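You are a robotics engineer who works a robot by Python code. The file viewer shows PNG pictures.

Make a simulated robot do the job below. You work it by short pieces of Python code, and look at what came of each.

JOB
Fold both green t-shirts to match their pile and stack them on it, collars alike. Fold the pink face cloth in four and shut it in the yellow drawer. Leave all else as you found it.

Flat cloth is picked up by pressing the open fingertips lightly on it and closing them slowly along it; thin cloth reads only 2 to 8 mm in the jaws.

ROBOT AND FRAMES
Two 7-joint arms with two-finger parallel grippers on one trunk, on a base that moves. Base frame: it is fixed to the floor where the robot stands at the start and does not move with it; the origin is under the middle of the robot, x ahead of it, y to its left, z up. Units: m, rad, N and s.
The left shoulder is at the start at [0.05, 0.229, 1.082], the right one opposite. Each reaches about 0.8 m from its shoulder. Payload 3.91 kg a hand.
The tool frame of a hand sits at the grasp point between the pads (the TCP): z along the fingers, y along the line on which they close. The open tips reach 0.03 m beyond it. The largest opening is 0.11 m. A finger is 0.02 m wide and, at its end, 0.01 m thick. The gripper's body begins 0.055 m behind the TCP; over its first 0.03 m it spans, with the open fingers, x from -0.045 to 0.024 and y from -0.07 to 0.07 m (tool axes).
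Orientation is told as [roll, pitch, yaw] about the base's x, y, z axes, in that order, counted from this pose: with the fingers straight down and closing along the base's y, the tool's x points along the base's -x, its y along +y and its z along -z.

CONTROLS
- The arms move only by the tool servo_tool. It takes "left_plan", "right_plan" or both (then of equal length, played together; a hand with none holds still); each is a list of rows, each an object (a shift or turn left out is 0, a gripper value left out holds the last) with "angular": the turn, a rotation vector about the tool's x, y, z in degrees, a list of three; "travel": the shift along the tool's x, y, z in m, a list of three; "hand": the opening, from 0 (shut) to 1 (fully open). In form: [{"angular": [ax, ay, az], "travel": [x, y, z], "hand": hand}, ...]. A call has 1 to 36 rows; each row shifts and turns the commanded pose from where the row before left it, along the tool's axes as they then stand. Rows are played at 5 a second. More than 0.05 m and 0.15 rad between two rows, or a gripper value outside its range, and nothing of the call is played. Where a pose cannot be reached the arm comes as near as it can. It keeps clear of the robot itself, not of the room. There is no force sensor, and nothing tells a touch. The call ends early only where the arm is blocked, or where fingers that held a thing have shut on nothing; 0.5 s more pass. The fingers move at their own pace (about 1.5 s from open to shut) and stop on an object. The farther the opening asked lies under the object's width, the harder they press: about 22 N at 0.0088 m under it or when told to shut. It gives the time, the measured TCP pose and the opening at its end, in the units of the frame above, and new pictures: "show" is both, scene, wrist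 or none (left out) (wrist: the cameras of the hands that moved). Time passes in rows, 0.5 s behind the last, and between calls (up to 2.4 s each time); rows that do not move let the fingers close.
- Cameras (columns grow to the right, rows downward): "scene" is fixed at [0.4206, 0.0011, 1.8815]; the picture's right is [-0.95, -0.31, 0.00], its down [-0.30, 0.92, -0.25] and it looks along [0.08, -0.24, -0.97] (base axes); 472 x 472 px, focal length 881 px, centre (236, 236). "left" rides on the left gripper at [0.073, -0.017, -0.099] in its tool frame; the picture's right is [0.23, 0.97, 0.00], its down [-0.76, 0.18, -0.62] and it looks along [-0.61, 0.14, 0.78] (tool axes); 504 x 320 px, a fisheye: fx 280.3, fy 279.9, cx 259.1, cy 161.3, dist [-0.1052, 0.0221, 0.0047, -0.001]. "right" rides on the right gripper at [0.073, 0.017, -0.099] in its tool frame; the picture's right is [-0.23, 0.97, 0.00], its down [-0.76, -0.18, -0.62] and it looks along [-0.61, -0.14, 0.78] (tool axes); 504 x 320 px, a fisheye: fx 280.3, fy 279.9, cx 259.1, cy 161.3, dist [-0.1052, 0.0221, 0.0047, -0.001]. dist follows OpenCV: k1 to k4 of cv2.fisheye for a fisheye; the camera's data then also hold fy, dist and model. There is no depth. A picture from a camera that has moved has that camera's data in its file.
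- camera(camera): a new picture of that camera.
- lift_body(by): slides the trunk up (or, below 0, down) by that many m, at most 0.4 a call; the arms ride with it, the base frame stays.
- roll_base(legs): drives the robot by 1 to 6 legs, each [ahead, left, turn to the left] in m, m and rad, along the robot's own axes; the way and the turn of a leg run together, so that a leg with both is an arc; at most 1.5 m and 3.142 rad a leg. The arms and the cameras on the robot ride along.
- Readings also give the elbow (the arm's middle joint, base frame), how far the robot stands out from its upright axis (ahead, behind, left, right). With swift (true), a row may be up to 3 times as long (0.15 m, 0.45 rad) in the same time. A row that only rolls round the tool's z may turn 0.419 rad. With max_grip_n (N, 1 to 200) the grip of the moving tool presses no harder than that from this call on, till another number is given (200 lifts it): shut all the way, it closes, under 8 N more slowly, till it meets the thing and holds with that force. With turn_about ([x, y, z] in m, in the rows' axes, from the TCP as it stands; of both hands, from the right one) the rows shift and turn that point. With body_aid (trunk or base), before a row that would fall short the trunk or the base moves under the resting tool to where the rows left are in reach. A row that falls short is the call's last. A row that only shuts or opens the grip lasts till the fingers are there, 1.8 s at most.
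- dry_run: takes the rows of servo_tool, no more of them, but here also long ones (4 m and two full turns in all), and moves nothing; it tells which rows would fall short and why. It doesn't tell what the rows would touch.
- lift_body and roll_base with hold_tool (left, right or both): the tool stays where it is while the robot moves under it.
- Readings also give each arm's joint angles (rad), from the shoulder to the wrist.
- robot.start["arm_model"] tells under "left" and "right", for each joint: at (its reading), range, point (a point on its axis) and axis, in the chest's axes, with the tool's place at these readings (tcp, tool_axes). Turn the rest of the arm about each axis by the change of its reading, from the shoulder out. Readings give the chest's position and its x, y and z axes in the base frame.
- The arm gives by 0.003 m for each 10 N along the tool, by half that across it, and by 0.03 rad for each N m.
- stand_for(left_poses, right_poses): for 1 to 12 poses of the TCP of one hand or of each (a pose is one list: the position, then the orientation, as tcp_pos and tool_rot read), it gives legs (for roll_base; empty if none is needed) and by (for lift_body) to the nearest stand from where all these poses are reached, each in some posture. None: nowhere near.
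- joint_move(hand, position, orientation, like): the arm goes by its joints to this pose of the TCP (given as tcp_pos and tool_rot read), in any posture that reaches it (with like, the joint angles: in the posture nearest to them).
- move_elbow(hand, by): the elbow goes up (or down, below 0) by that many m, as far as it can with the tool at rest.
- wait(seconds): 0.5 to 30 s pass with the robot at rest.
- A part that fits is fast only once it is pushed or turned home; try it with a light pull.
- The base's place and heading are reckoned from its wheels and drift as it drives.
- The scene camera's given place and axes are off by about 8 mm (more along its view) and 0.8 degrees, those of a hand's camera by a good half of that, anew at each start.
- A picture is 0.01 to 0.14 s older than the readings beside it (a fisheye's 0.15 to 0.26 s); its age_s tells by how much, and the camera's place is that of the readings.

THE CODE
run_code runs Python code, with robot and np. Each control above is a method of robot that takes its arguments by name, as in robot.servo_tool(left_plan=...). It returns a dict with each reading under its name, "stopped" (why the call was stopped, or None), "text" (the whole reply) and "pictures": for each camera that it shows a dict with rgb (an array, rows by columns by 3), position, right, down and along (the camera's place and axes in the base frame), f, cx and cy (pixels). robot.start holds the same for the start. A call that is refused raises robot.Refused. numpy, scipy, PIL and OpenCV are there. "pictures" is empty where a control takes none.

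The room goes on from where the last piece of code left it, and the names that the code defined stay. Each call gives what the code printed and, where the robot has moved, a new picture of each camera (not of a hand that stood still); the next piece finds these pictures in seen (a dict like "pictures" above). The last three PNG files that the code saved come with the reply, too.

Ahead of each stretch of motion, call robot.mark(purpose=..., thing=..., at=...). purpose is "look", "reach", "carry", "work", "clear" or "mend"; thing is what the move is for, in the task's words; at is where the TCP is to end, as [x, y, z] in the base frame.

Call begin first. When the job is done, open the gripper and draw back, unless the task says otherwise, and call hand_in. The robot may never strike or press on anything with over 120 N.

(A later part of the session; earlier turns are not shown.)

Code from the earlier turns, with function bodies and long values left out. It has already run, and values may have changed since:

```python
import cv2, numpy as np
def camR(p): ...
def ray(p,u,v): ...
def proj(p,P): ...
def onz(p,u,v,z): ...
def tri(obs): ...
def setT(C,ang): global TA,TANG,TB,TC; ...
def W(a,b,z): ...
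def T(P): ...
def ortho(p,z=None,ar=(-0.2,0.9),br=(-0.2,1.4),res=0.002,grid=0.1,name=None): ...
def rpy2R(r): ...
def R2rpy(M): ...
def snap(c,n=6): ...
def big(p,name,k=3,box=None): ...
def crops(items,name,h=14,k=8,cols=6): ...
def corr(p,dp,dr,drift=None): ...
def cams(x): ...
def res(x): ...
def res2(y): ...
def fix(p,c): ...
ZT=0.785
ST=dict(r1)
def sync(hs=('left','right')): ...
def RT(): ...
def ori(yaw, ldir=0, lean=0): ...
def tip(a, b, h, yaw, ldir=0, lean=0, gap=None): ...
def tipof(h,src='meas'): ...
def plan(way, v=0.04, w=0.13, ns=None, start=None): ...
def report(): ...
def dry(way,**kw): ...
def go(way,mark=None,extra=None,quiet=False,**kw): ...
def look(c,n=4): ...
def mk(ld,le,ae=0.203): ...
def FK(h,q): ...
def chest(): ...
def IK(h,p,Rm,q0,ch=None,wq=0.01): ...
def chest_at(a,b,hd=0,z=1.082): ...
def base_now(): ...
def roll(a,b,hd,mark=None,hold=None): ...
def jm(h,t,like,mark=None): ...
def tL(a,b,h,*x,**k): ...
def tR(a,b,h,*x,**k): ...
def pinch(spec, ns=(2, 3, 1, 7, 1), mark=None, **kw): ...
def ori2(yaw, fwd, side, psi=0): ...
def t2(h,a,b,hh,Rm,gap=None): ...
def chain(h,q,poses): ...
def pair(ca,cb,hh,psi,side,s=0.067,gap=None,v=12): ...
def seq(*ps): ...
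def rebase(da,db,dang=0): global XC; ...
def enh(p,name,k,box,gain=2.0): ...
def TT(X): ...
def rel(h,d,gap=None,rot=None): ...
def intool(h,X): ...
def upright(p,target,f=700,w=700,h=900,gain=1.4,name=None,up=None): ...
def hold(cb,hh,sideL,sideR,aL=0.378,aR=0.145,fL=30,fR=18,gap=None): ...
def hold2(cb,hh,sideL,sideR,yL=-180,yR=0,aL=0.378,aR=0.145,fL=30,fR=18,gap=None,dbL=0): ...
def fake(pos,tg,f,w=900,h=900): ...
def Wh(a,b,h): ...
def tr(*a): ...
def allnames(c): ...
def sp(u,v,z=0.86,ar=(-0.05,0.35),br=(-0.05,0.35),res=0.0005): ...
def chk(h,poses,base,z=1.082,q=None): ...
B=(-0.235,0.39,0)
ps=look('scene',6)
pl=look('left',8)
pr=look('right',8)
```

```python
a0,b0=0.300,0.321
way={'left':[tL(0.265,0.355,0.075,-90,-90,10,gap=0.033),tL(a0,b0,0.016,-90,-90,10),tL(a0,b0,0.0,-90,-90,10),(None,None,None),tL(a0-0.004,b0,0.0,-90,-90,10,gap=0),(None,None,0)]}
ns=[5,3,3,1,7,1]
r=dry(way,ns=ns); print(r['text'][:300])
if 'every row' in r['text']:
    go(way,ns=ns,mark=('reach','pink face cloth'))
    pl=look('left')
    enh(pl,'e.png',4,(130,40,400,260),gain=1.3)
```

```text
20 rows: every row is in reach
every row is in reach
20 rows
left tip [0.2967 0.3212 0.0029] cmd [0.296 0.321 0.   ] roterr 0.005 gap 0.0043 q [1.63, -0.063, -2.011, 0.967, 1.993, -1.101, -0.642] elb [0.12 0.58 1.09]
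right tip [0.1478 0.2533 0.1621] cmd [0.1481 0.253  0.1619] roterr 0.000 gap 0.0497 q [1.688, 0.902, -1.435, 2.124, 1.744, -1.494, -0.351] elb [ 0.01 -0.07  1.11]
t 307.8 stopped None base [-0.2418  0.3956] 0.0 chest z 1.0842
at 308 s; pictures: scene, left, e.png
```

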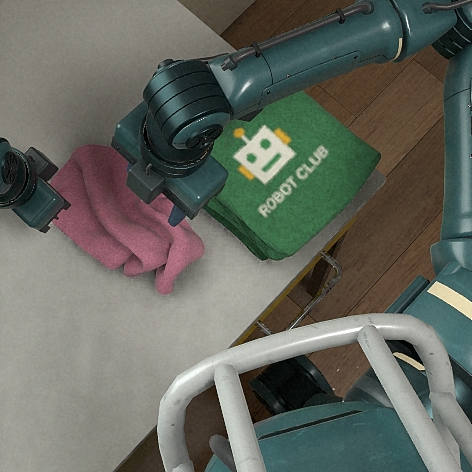

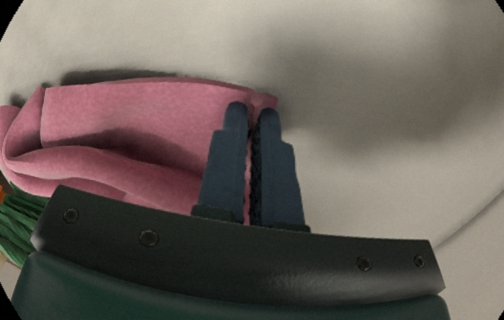

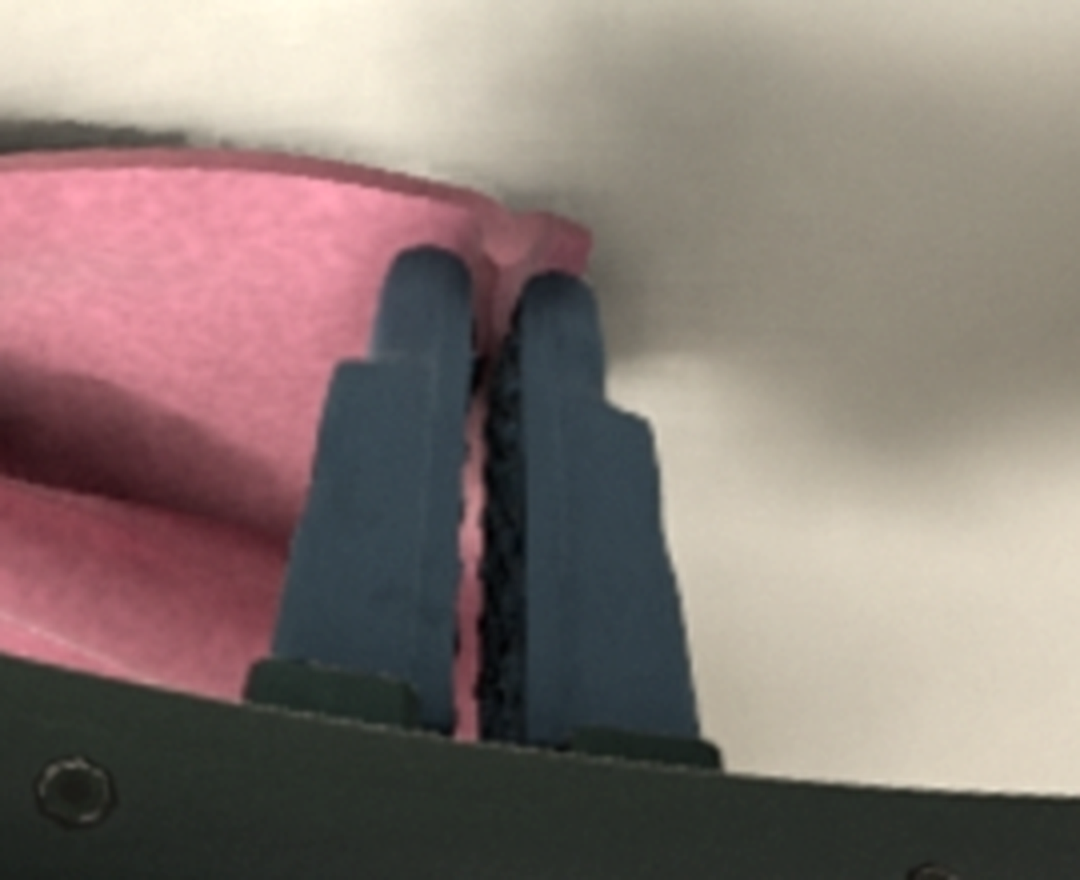

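```python
way={'left':[tL(0.294,0.345,0.014,-90,-90,10),tL(0.275,0.515,0.014,-90,-90,10)],
     'right':[tR(0.160,0.255,0.160,90,90,12,gap=0.045),tR(0.235,0.275,0.130,90,90,8,gap=0.033)]}
ns=[3,8]
r=dry(way,ns=ns); print(r['text'][:300])
if 'every row' in r['text']:
    go(way,ns=ns,mark=('carry','pink face cloth','left'))
    ps=look('scene',6); pl=look('left'); pr=look('right')
    o=ortho(ps,z=ZT+0.003,ar=(0.0,0.45),br=(0.15,0.6),res=0.0006,grid=0.05,name='o.png')
    o=ortho(pl,z=ZT+0.003,ar=(0.0,0.45),br=(0.15,0.6),res=0.0006,grid=0.05,name='ol.png')
    o=ortho(pr,z=ZT+0.003,ar=(0.0,0.45),br=(0.15,0.6),res=0.0006,grid=0.05,name='or.png')
```

```text
11 rows: every row is in reach
every row is in reach
11 rows
left tip [0.2747 0.5155 0.0146] cmd [0.275 0.515 0.014] roterr 0.003 gap 0.0041 q [1.78, 0.504, -2.11, 1.496, 1.929, -1.025, -0.733] elb [0.09 0.76 1.13]
right tip [0.2359 0.2752 0.1226] cmd [0.235 0.275 0.123] roterr 0.007 gap 0.0346 q [1.623, 0.634, -1.513, 1.681, 1.693, -1.538, -0.515] elb [ 0.07 -0.    1.1 ]
t 310.5 stopped None base [-0.2418  0.3956] 0.0 chest z 1.0841
at 311 s; pictures: scene, right, left, o.png, ol.png, or.png
```

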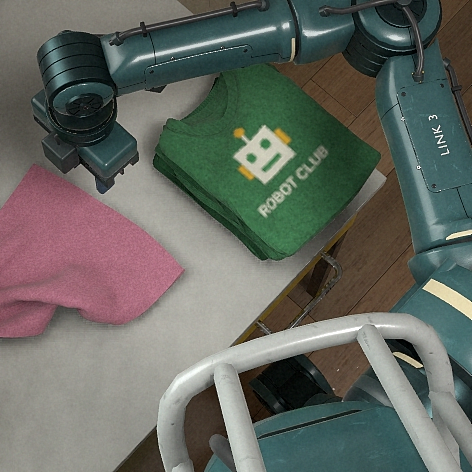

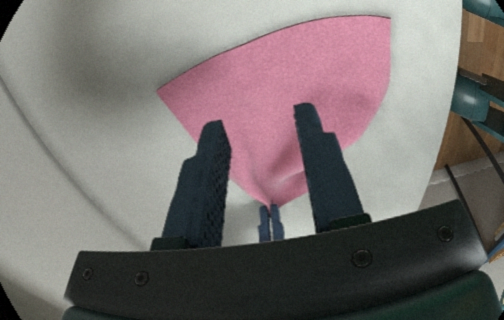

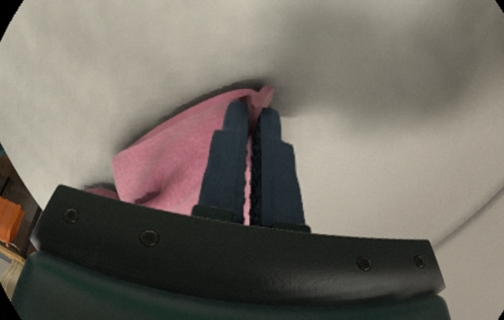

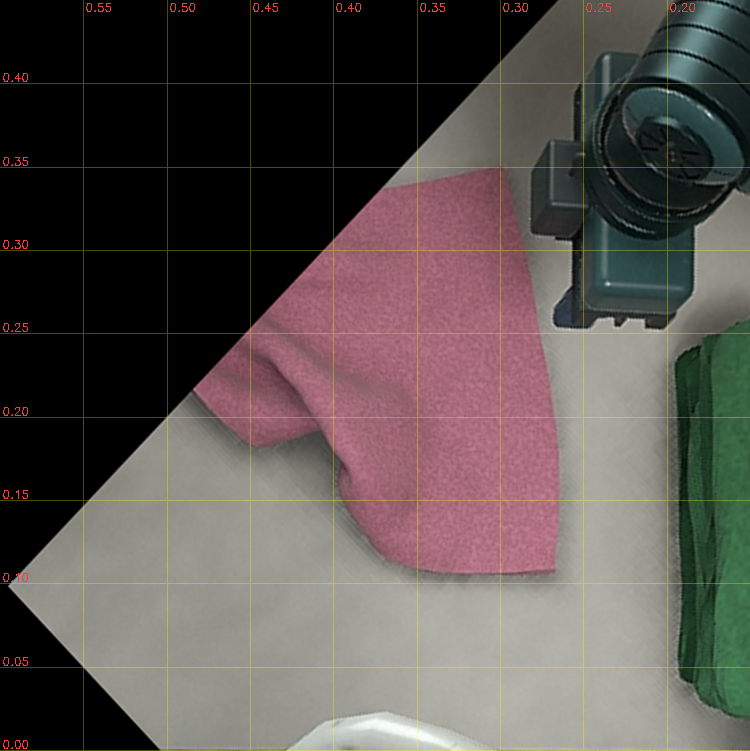

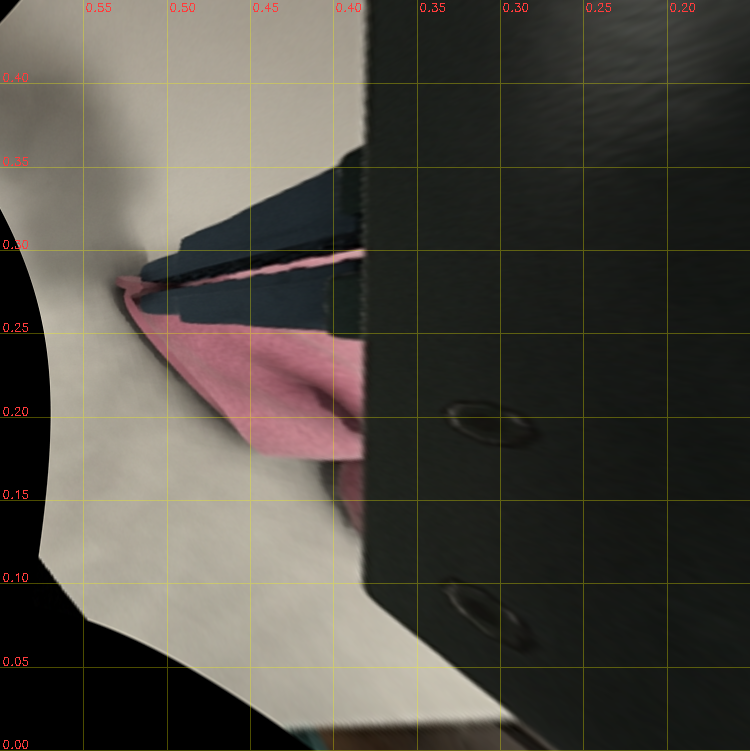

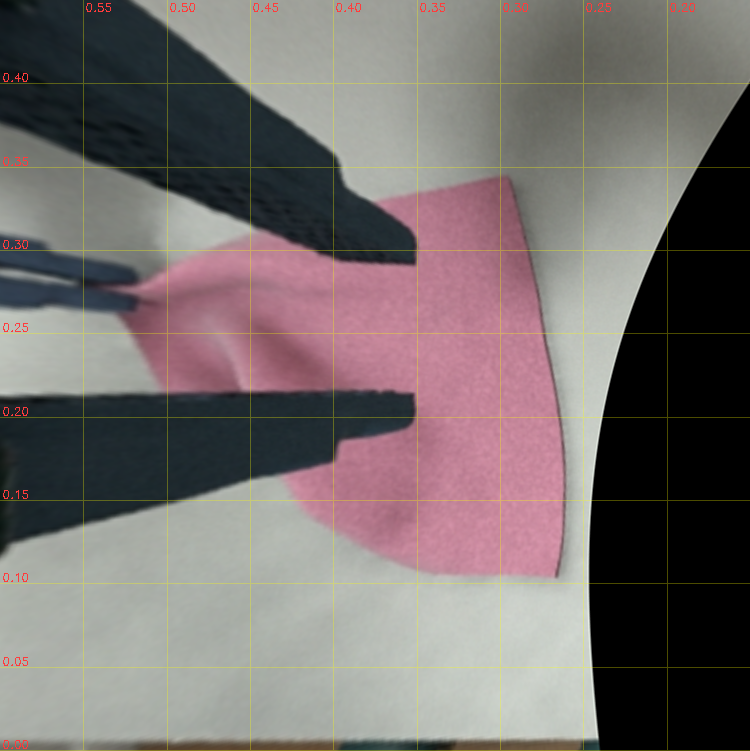

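```python
a0,b0=0.3185,0.3065
way={'right':[tR(0.300,0.300,0.05,99,101,10,gap=0.033),tR(a0,b0,0.016,101,101,10),tR(a0,b0,0.001,101,101,10),(None,None,None),tR(a0-0.004,b0,0.001,101,101,10,gap=0),(None,None,0)]}
ns=[4,2,3,1,7,1]
r=dry(way,ns=ns); print(r['text'][:300])
if 'every row' in r['text']:
    go(way,ns=ns,mark=('reach','pink face cloth'))
    pr=look('right')
    enh(pr,'e.png',4,(130,40,400,260),gain=1.3)
```

```text
18 rows: every row is in reach
every row is in reach
18 rows
left tip [0.2748 0.5153 0.0146] cmd [0.275 0.515 0.014] roterr 0.006 gap 0.0041 q [1.787, 0.504, -2.107, 1.497, 1.932, -1.033, -0.73] elb [0.09 0.76 1.13]
right tip [ 0.3149  0.3066 -0.0055] cmd [ 0.3145  0.3065 -0.006 ] roterr 0.007 gap 0.0043 q [1.419, 0.374, -1.59, 1.171, 1.611, -1.353, -0.979] elb [0.1  0.07 1.03]
t 316.2 stopped None base [-0.2418  0.3956] 0.0 chest z 1.08
at 316 s; pictures: scene, right, e.png
```

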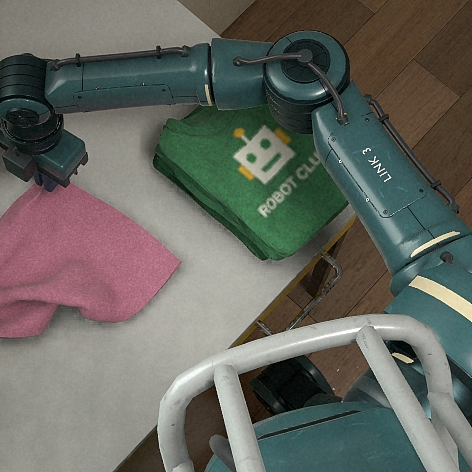

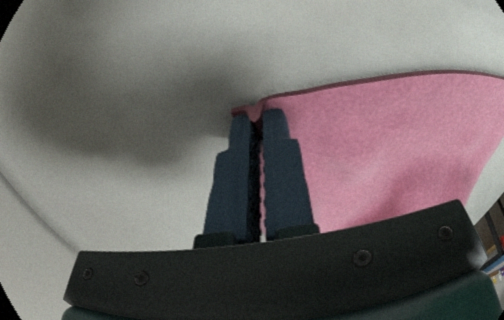

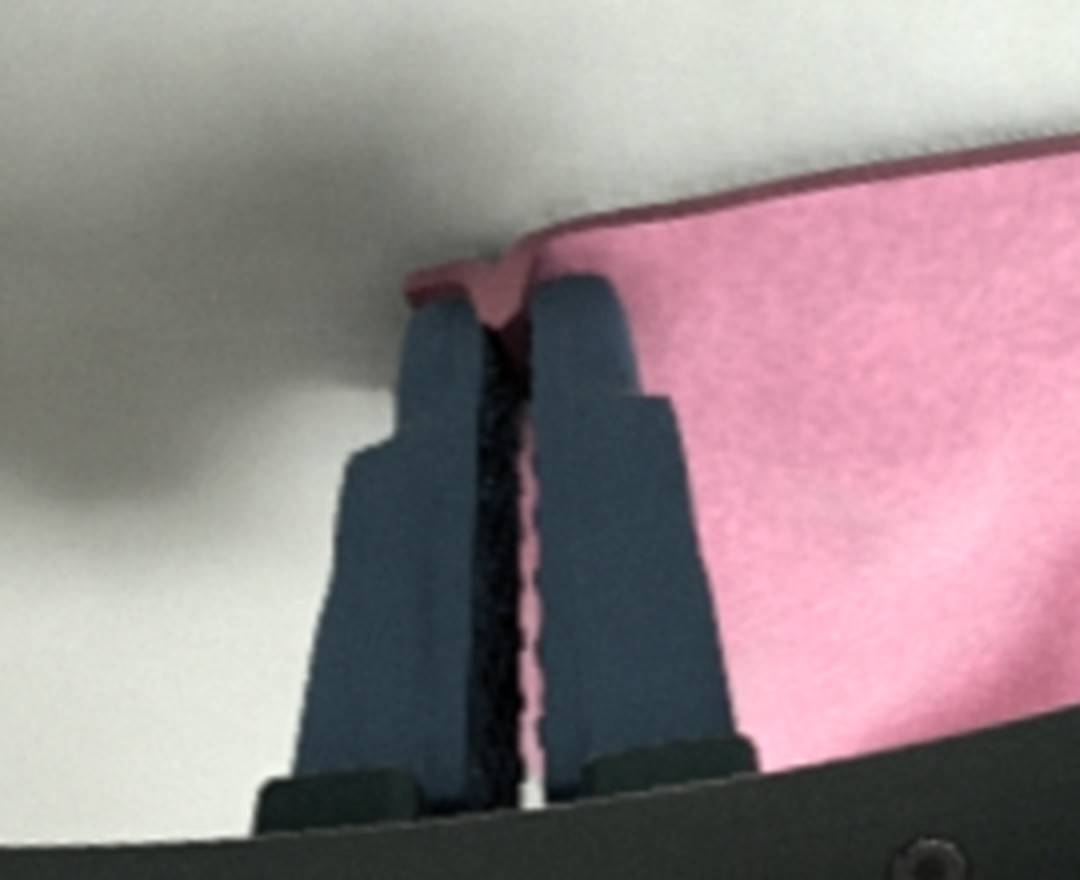

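```python
print(np.round(robot.start['arm_model']['left']['range'],2).tolist())
print(np.round(robot.start['arm_model']['right']['range'],2).tolist())
B=(-0.242,0.3956,0)
def two(ca,cb,hh,side=0,s=0.1065,gap=None,v=6): return pair(ca,cb,hh,90,side,s=s,gap=gap,v=v)
for E in (0.22,0.27):
    P=[two(E+0.02,0.425,0.26,-15),two(E-0.06,0.425,0.165,-15),two(E-0.115,0.425,0.09,10),two(E-0.08,0.425,0.045,22),two(E-0.039,0.425,0.008,8)]
    ql=chk('left',[p['left'] for p in P],B); qr=chk('right',[p['right'] for p in P],B)
    print('second fold')
    chk('left',[tL(E-0.065,0.53,0.08,-45,-90,10),tL(E-0.065,0.53,0.0,0,-90,10),tL(E-0.065,0.42,0.1,0,90,10),tL(E-0.065,0.36,0.05,0,90,25),tL(E-0.065,0.33,0.01,0,90,20)],B,q=ql)
    chk('right',[tR(E-0.065,0.32,0.08,45,90,10),tR(E-0.065,0.32,0.0,0,90,10),tR(E-0.065,0.42,0.1,0,-90,10),tR(E-0.065,0.49,0.05,0,-90,25),tR(E-0.065,0.52,0.01,0,-90,20)],B,q=qr)
```

```text
[[-1.15, 2.97], [-0.4, 2.57], [-2.57, 2.57], [0.03, 2.51], [-2.86, 2.86], [-2.01, 2.01], [-3.0, 3.0]]
[[-1.15, 2.97], [-0.4, 2.57], [-2.57, 2.57], [0.03, 2.51], [-2.86, 2.86], [-2.01, 2.01], [-3.0, 3.0]]
left [ 2.3   0.65 -1.96  1.76  1.98 -1.33 -0.57] [np.float64(0.0), np.float64(0.0)]
left [ 2.26  0.77 -2.05  2.2   1.75 -1.16 -0.25] [np.float64(0.0), np.float64(0.0)]
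left [ 2.03  0.73 -2.08  2.08  2.   -1.21 -0.4 ] [np.float64(0.0), np.float64(0.0)]
left [ 1.83  0.61 -2.08  1.75  2.13 -1.31 -0.63] [np.float64(0.0), np.float64(0.0)]
left [ 1.81  0.6  -2.12  1.78  1.89 -1.11 -0.56] [np.float64(0.0), np.float64(0.0)]
right [ 1.88  0.53 -1.42  1.71  1.67 -1.64 -0.38] [np.float64(0.0), np.float64(0.0)]
right [ 1.74  0.64 -1.5   2.13  1.53 -1.52 -0.08] [np.float64(0.0), np.float64(0.0)]
right [ 1.56  0.62 -1.55  2.02  1.75 -1.51 -0.17] [np.float64(0.0), np.float64(0.0)]
right [ 1.44  0.52 -1.58  1.68  1.84 -1.57 -0.4 ] [np.float64(0.0), np.float64(0.0)]
right [ 1.42  0.53 -1.63  1.71  1.59 -1.41 -0.4 ] [np.float64(0.0), np.float64(0.0)]
second fold
left [ 2.07  0.73 -2.16  2.05  1.88 -1.04  0.35] [np.float64(0.0), np.float64(0.0)]
left [ 1.94  0.65 -2.3   2.01  1.72 -0.84  1.18] [np.float64(0.0), np.float64(0.0)]
left [ 2.09  0.12 -2.08  1.74  2.03 -1.27  1.38] [np.float64(0.0), np.float64(0.0)]
left [ 1.94 -0.28 -2.15  1.35  2.06 -1.47  1.4 ] [np.float64(0.0), np.float64(0.0)]
left [ 1.84 -0.33 -2.17  1.28  2.02 -1.37  1.4 ] [np.float64(0.0), np.float64(0.0)]
right [ 1.53  0.65 -1.55  1.99  1.58 -1.41  0.55] [np.float64(0.0), np.float64(0.0)]
right [ 1.36  0.64 -1.61  1.95  1.39 -1.31  1.31] [np.float64(0.0), np.float64(0.0)]
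right [ 1.62  0.09 -1.58  1.6   1.61 -1.74  1.51] [np.float64(0.0), np.float64(0.0)]
right [ 1.54 -0.35 -1.74  1.07  1.56 -1.85  1.42] [np.float64(0.0), np.float64(0.0)]
right [ 1.39 -0.4  -1.66  0.97  1.38 -1.8   1.38] [np.float64(0.0), np.float64(0.0001)]
left [ 2.23  0.56 -1.97  1.54  1.98 -1.33 -0.7 ] [np.float64(0.0), np.float64(0.0)]
left [ 2.21  0.71 -2.06  2.01  1.78 -1.14 -0.38] [np.float64(0.0), np.float64(0.0)]
left [ 1.99  0.66 -2.07  1.88  2.04 -1.25 -0.53] [np.float64(0.0), np.float64(0.0)]
left [ 1.79  0.52 -2.06  1.51  2.17 -1.39 -0.75] [np.float64(0.0), np.float64(0.0)]
left [ 1.77  0.52 -2.1   1.55  1.96 -1.16 -0.71] [np.float64(0.0), np.float64(0.0)]
right [ 1.86  0.45 -1.45  1.49  1.64 -1.62 -0.52] [np.float64(0.0), np.float64(0.0)]
right [ 1.73  0.6  -1.52  1.95  1.51 -1.5  -0.23] [np.float64(0.0), np.float64(0.0)]
right [ 1.56  0.57 -1.55  1.82  1.76 -1.54 -0.31] [np.float64(0.0), np.float64(0.0)]
right [ 1.45  0.44 -1.57  1.44  1.85 -1.62 -0.55] [np.float64(0.0), np.float64(0.0)]
right [ 1.43  0.45 -1.61  1.48  1.63 -1.44 -0.55] [np.float64(0.0), np.float64(0.0)]
second fold
left [ 2.03  0.65 -2.17  1.84  1.97 -1.05  0.2 ] [np.float64(0.0), np.float64(0.0)]
left [ 1.95  0.55 -2.34  1.81  1.91 -0.82  0.98] [np.float64(0.0), np.float64(0.0)]
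left [ 2.1   0.05 -2.19  1.54  2.12 -1.25  1.19] [np.float64(0.0), np.float64(0.0)]
left [ 1.92 -0.34 -2.26  1.13  2.13 -1.47  1.21] [np.float64(0.0), np.float64(0.0)]
left [ 1.82 -0.38 -2.27  1.05  2.11 -1.38  1.21] [np.float64(0.0), np.float64(0.0)]
right [ 1.53  0.59 -1.55  1.79  1.61 -1.42  0.4 ] [np.float64(0.0), np.float64(0.0)]
right [ 1.38  0.58 -1.61  1.75  1.46 -1.3   1.17] [np.float64(0.0), np.float64(0.0)]
right [ 1.63  0.05 -1.61  1.4   1.6  -1.72  1.34] [np.float64(0.0), np.float64(0.0)]
right [ 1.44 -0.4  -1.58  0.82  1.29 -1.92  1.2 ] [np.float64(0.0013), np.float64(0.0059)]
right [ 1.36 -0.4  -1.57  0.82  1.25 -1.79  1.22] [np.float64(0.0085), np.float64(0.0397)]
at 316 s; pictures: none, as the robot has not moved
```

```python
way=seq(two(0.275,0.422,0.09,-3),two(0.245,0.43,0.245,-15))
ns=[4,6]
r=dry(way,ns=ns); print(r['text'][:300])
if 'every row' in r['text']:
    go(way,ns=ns,mark=('carry','pink face cloth'))
    ps=look('scene',4); pl=look('left'); pr=look('right')
    tg=W(0.245,0.43,ZT+0.10)
    ul=upright(pl,tg,f=600,w=800,h=800,name='ul.png',gain=1.2)
    ur=upright(pr,tg,f=600,w=800,h=800,name='ur.png',gain=1.2)
```

```text
10 rows: every row is in reach
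every row is in reach
10 rows
left tip [0.2447 0.537  0.2454] cmd [0.245  0.5365 0.245 ] roterr 0.003 gap 0.0041 q [2.281, 0.67, -1.974, 1.777, 1.948, -1.312, -0.578] elb [0.01 0.8  1.24]
right tip [0.245  0.3237 0.2381] cmd [0.245  0.3235 0.238 ] roterr 0.003 gap 0.0041 q [1.843, 0.503, -1.426, 1.702, 1.641, -1.621, -0.365] elb [0.08 0.03 1.16]
t 318.7 stopped None base [-0.2418  0.3956] 0.0 chest z 1.0806
at 319 s; pictures: scene, right, left, ul.png, ur.png
```

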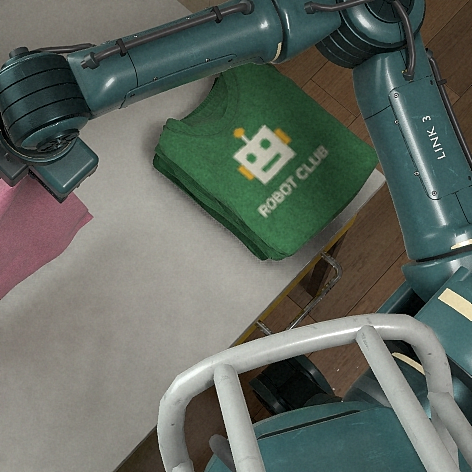

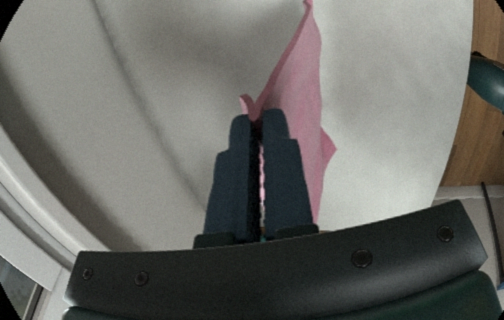

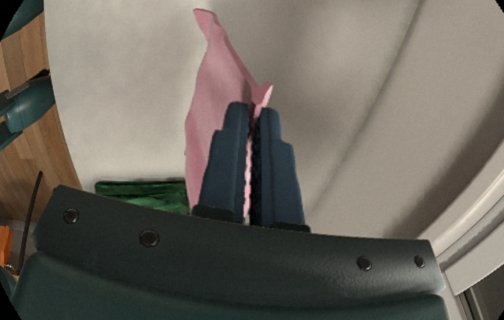

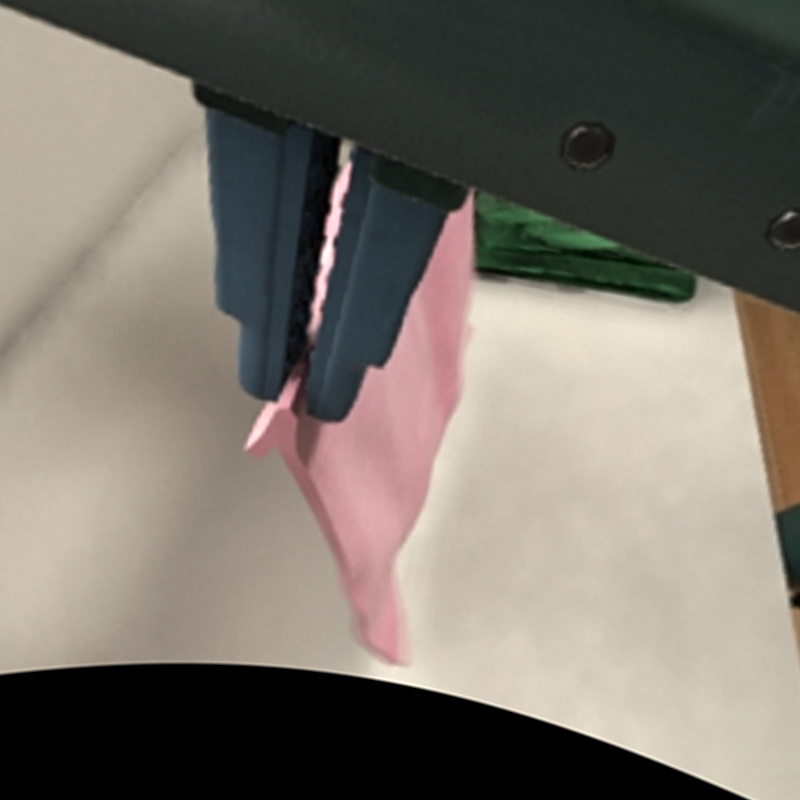

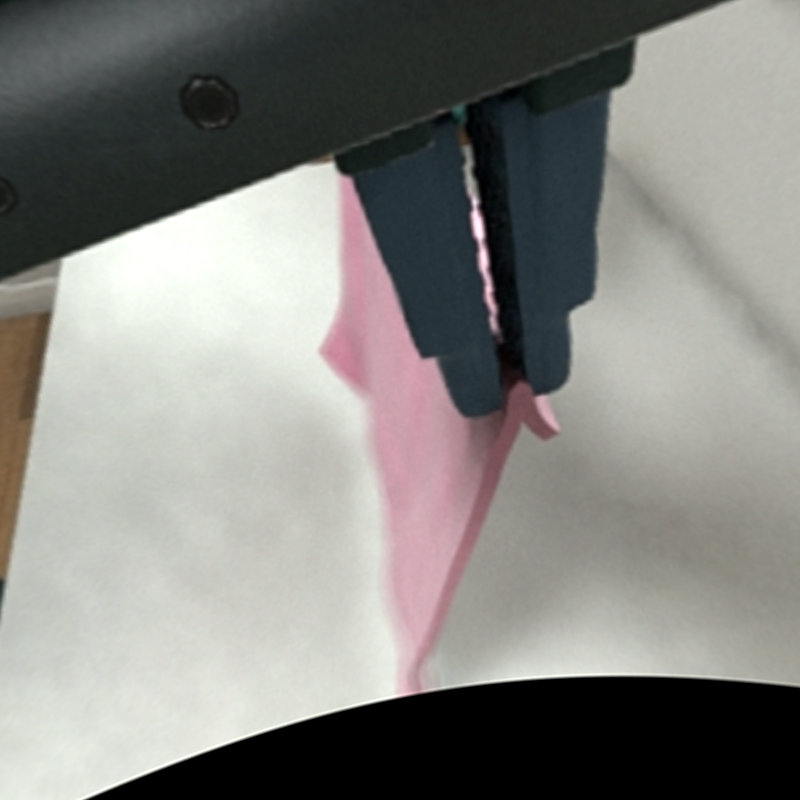

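```python
ps=look('scene',4); pl=look('left'); pr=look('right')
tg=W(0.245,0.43,ZT+0.10)
ul=upright(pl,tg,f=600,w=800,h=800,name='ul.png',gain=1.2)
ur=upright(pr,tg,f=600,w=800,h=800,name='ur.png',gain=1.2)
enh(ps,'e.png',6,(0,150,130,320),gain=1.3)
tr((ul,405,662),(ur,320,350))
tr((ul,472,330),(ps,93,217))
print(TT(pl['position']),TT(pr['position']))
```

```text
[0.214 0.543 0.031] ([0.0019, 0.0019],)
[0.224 0.302 0.034] ([0.0064, 0.0064],)
[0.201 0.621 0.359] [0.198 0.236 0.347]
at 322 s; pictures: ul.png, ur.png, e.png
```

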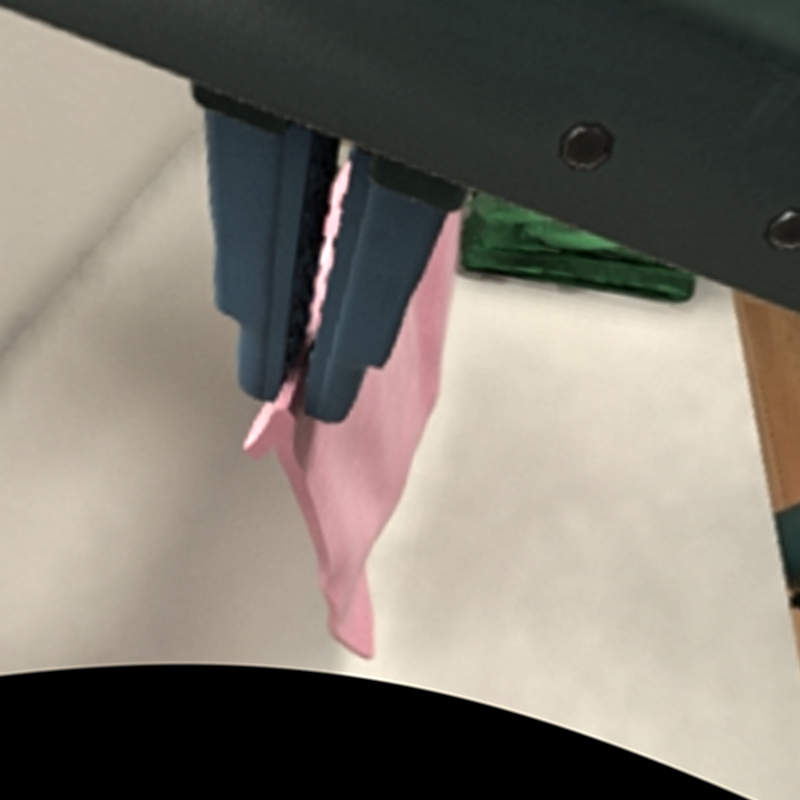

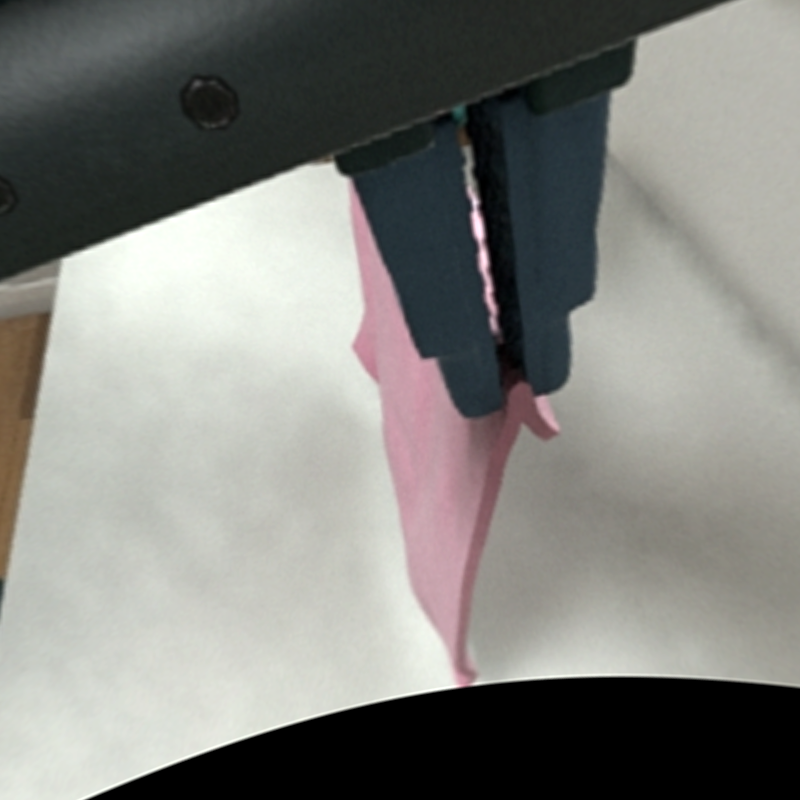

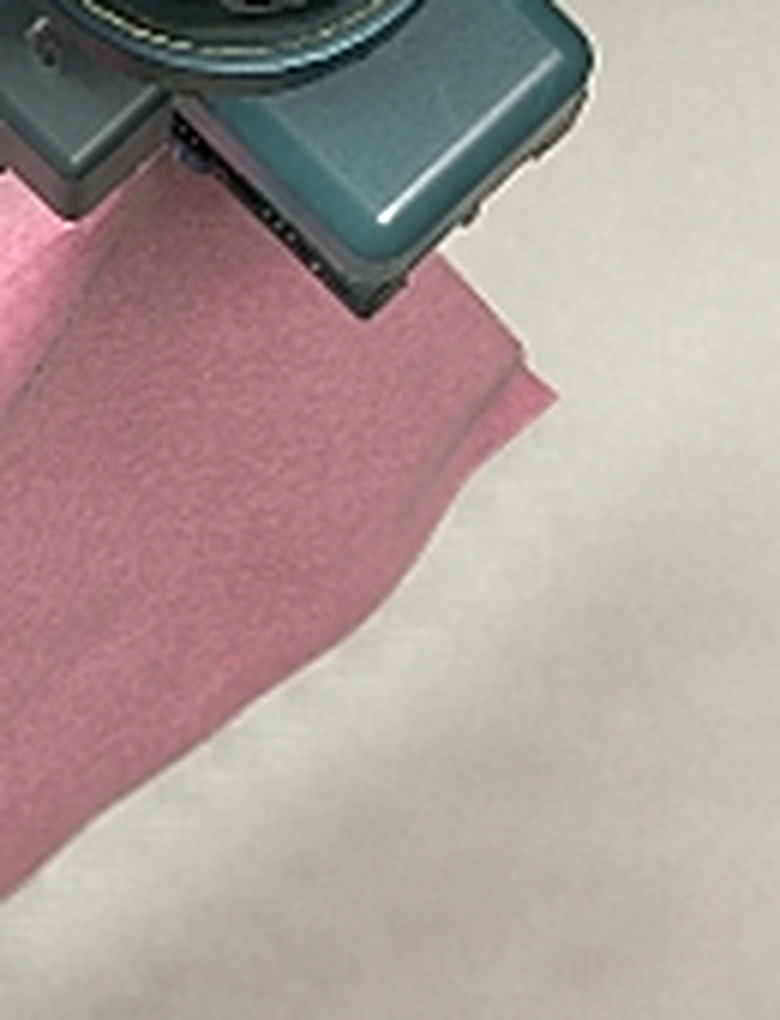

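```python
way=seq(two(0.228,0.43,0.214,-18),two(0.185,0.43,0.192,-18),two(0.140,0.43,0.148,-12),two(0.108,0.43,0.100,0))
ns=[4,4,4,4]
r=dry(way,ns=ns); print(r['text'][:300])
if 'every row' in r['text']:
    go(way,ns=ns,mark=('work','pink face cloth'))
    ps=look('scene',4); pl=look('left'); pr=look('right')
    o=ortho(ps,z=ZT+0.003,ar=(0.0,0.35),br=(0.22,0.64),res=0.0005,grid=0.05,name='o.png')
    o=ortho(pl,z=ZT+0.003,ar=(0.0,0.35),br=(0.22,0.64),res=0.0005,grid=0.05,name='ol.png')
    o=ortho(pr,z=ZT+0.003,ar=(0.0,0.35),br=(0.22,0.64),res=0.0005,grid=0.05,name='or.png')
```

```text
16 rows: every row is in reach
every row is in reach
16 rows
left tip [0.1079 0.5375 0.1001] cmd [0.108  0.5365 0.1   ] roterr 0.004 gap 0.0041 q [2.164, 0.778, -2.145, 2.231, 1.857, -1.122, -0.291] elb [0.01 0.83 1.2 ]
right tip [0.1083 0.3235 0.0936] cmd [0.108  0.3235 0.093 ] roterr 0.004 gap 0.0038 q [1.611, 0.614, -1.553, 2.136, 1.625, -1.482, -0.052] elb [0.07 0.   1.09]
t 326.7 stopped None base [-0.2418  0.3956] 0.0 chest z 1.0802
at 327 s; pictures: scene, right, left, o.png, ol.png, or.png
```

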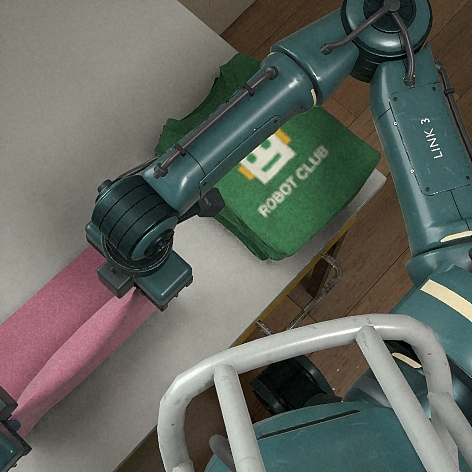

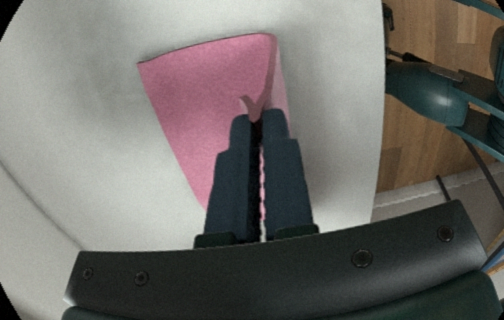

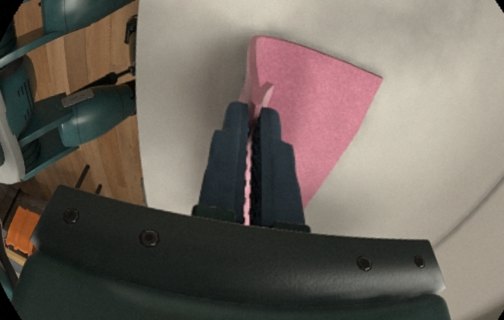

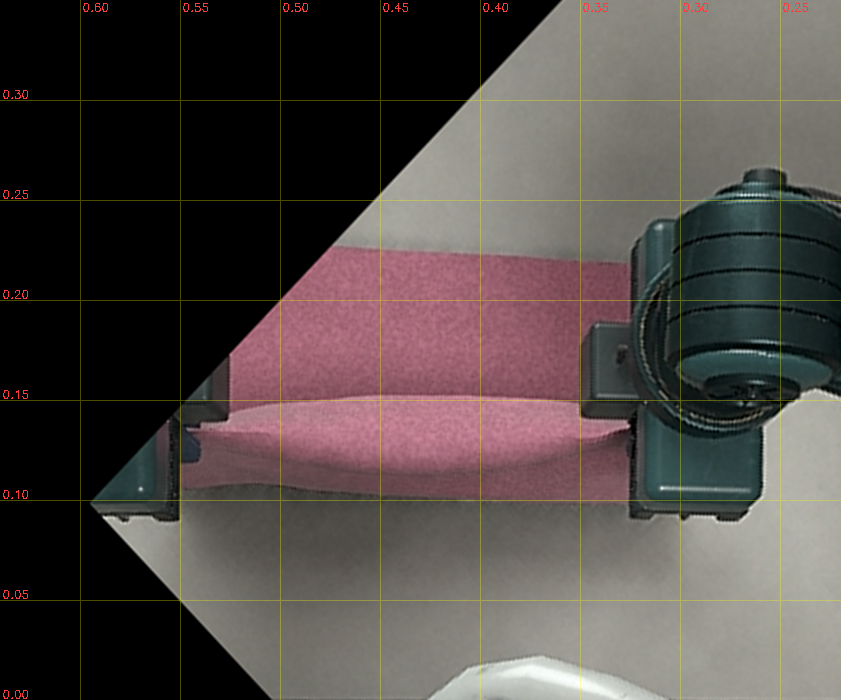

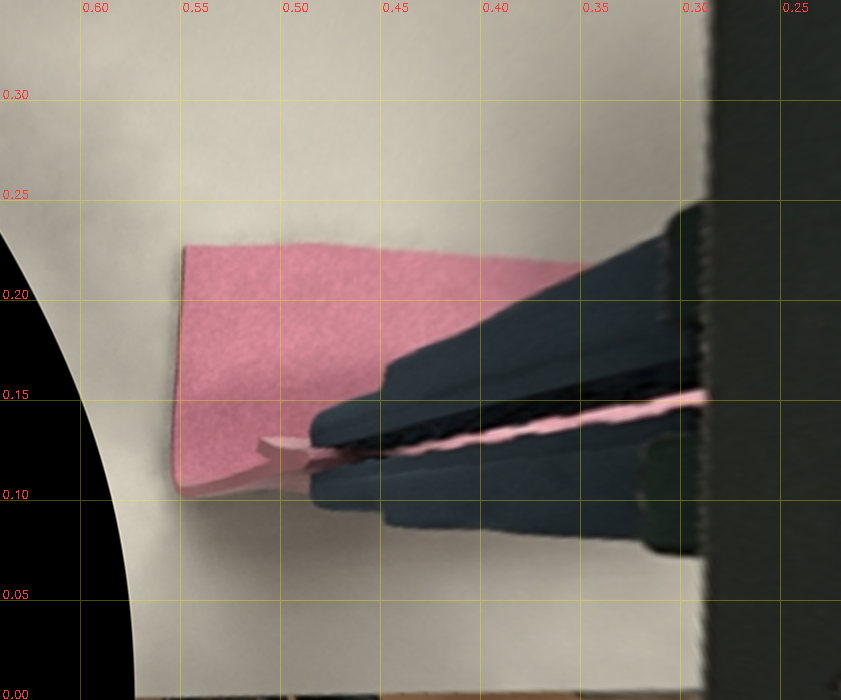

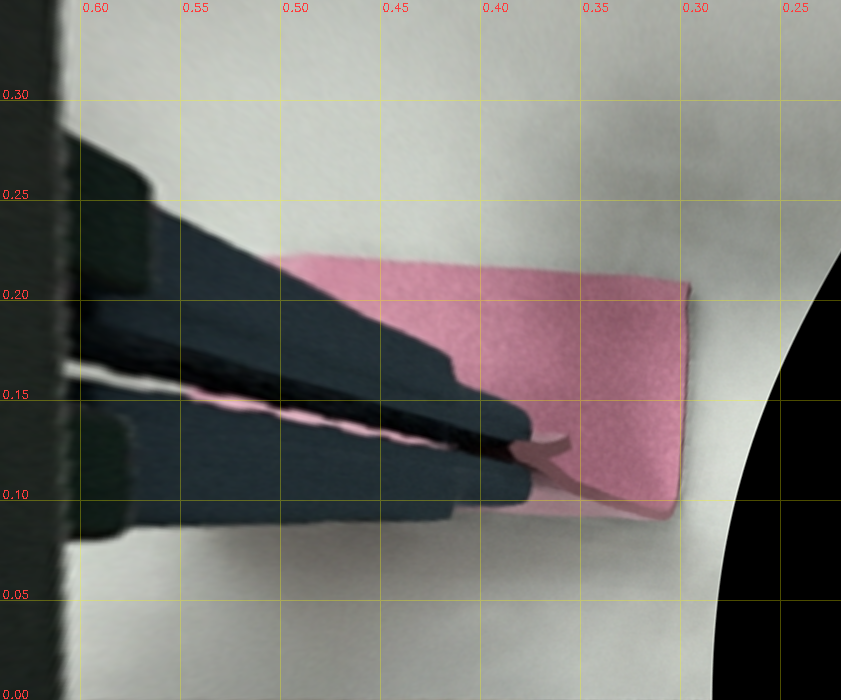

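```python
def tw(ca,cb,hh,psi,side=0,s=0.1065,gap=None,v=6): return pair(ca,cb,hh,psi,side,s=s,gap=gap,v=v)
way=seq(tw(0.112,0.428,0.078,88,14),tw(0.148,0.426,0.046,86.5,20),tw(0.177,0.424,0.016,85.7,4))
ns=[3,4,4]
r=dry(way,ns=ns); print(r['text'][:300])
if 'every row' in r['text']:
    go(way,ns=ns,mark=('work','pink face cloth'))
    ps=look('scene',4); pl=look('left'); pr=look('right')
    o=ortho(ps,z=ZT+0.005,ar=(0.0,0.35),br=(0.22,0.64),res=0.0005,grid=0.05,name='o.png')
    o=ortho(pl,z=ZT+0.003,ar=(0.05,0.28),br=(0.44,0.60),res=0.00025,grid=0.01,name='ol.png')
    o=ortho(pr,z=ZT+0.003,ar=(0.05,0.28),br=(0.25,0.41),res=0.00025,grid=0.01,name='or.png')
```

```text
11 rows: every row is in reach
every row is in reach
11 rows
left tip [0.1852 0.531  0.0161] cmd [0.185  0.5302 0.016 ] roterr 0.004 gap 0.0038 q [1.897, 0.602, -2.192, 1.833, 1.874, -1.044, -0.599] elb [0.06 0.78 1.15]
right tip [0.1693 0.3171 0.01  ] cmd [0.169  0.3178 0.009 ] roterr 0.004 gap 0.0038 q [1.463, 0.572, -1.655, 1.843, 1.536, -1.368, -0.227] elb [0.08 0.01 1.05]
t 329.4 stopped None base [-0.2418  0.3956] 0.0 chest z 1.0801
at 329 s; pictures: scene, right, left, o.png, ol.png, or.png
```

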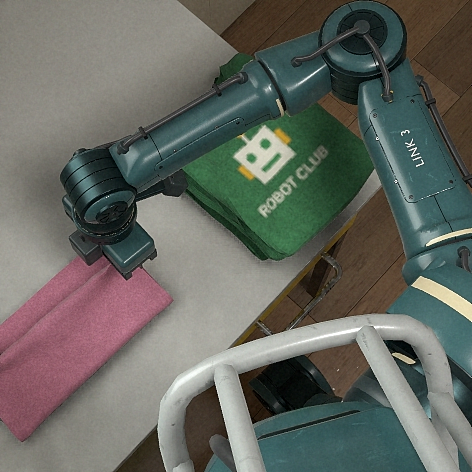

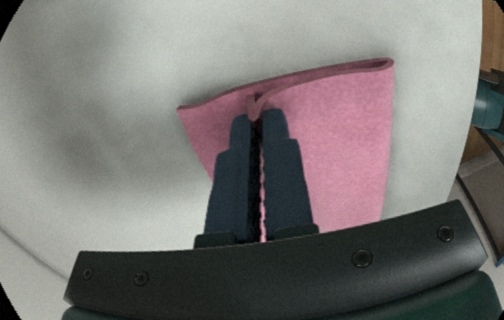

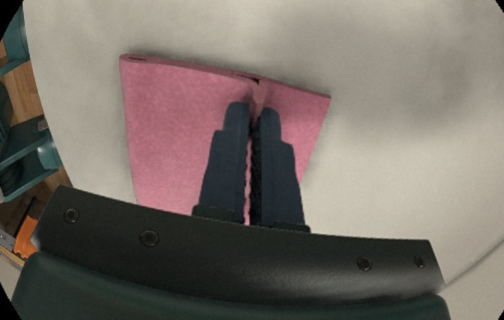

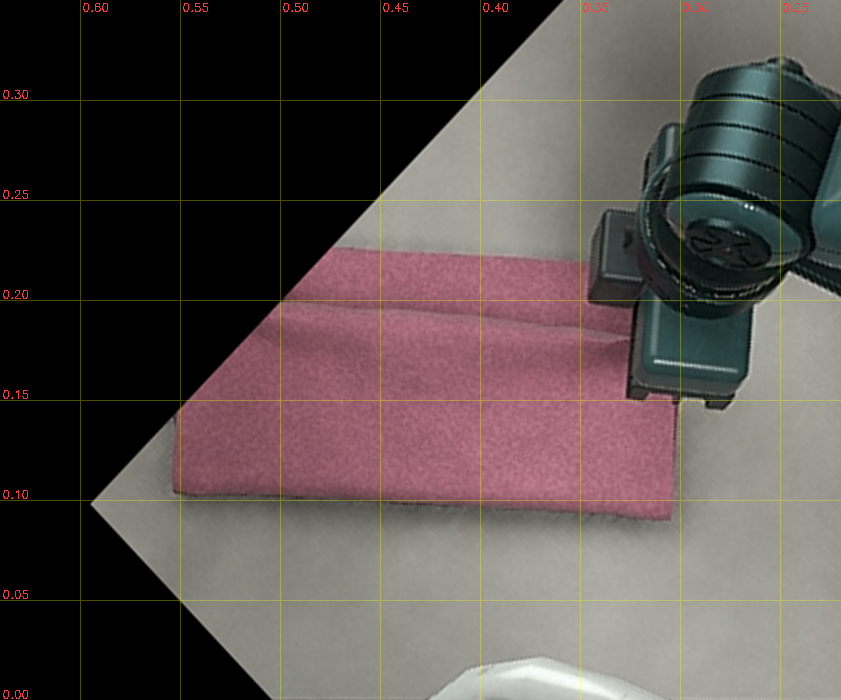

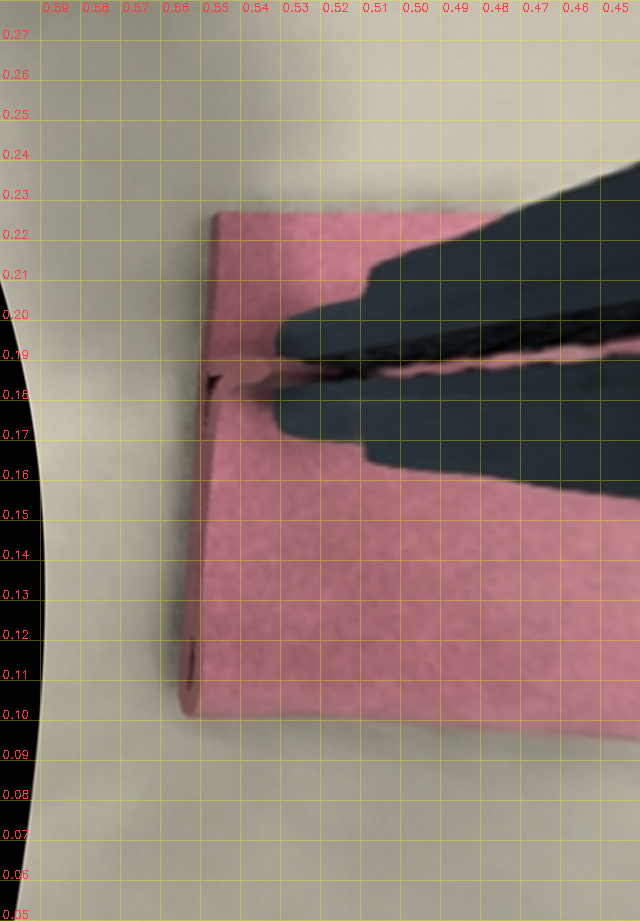

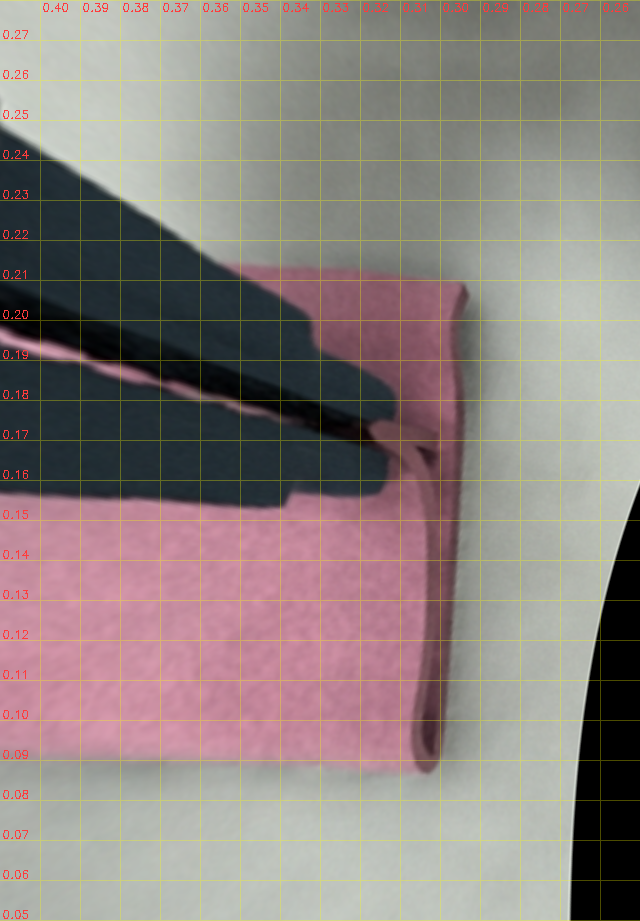

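```python
way=seq(tw(0.181,0.423,0.025,85.7,-10))
ns=[2]
r=dry(way,ns=ns); print(r['text'][:300])
if 'every row' in r['text']:
    go(way,ns=ns,mark=('work','pink face cloth'))
    pl=look('left'); pr=look('right')
    enh(pl,'e.png',7,(190,50,340,150),gain=1.3)
    enh(pr,'e2.png',7,(165,50,315,150),gain=1.3)
```

```text
2 rows: every row is in reach
every row is in reach
2 rows
left tip [0.1891 0.5299 0.0243] cmd [0.189  0.5292 0.025 ] roterr 0.003 gap 0.0038 q [1.946, 0.675, -2.21, 2.04, 1.522, -0.932, -0.326] elb [0.05 0.8  1.16]
right tip [0.1738 0.3158 0.0191] cmd [0.173  0.3168 0.018 ] roterr 0.005 gap 0.0038 q [1.501, 0.604, -1.695, 2.026, 1.279, -1.337, -0.045] elb [0.07 0.   1.06]
t 330.3 stopped None base [-0.2418  0.3956] 0.0 chest z 1.0798
at 330 s; pictures: scene, right, left, e.png, e2.png
```

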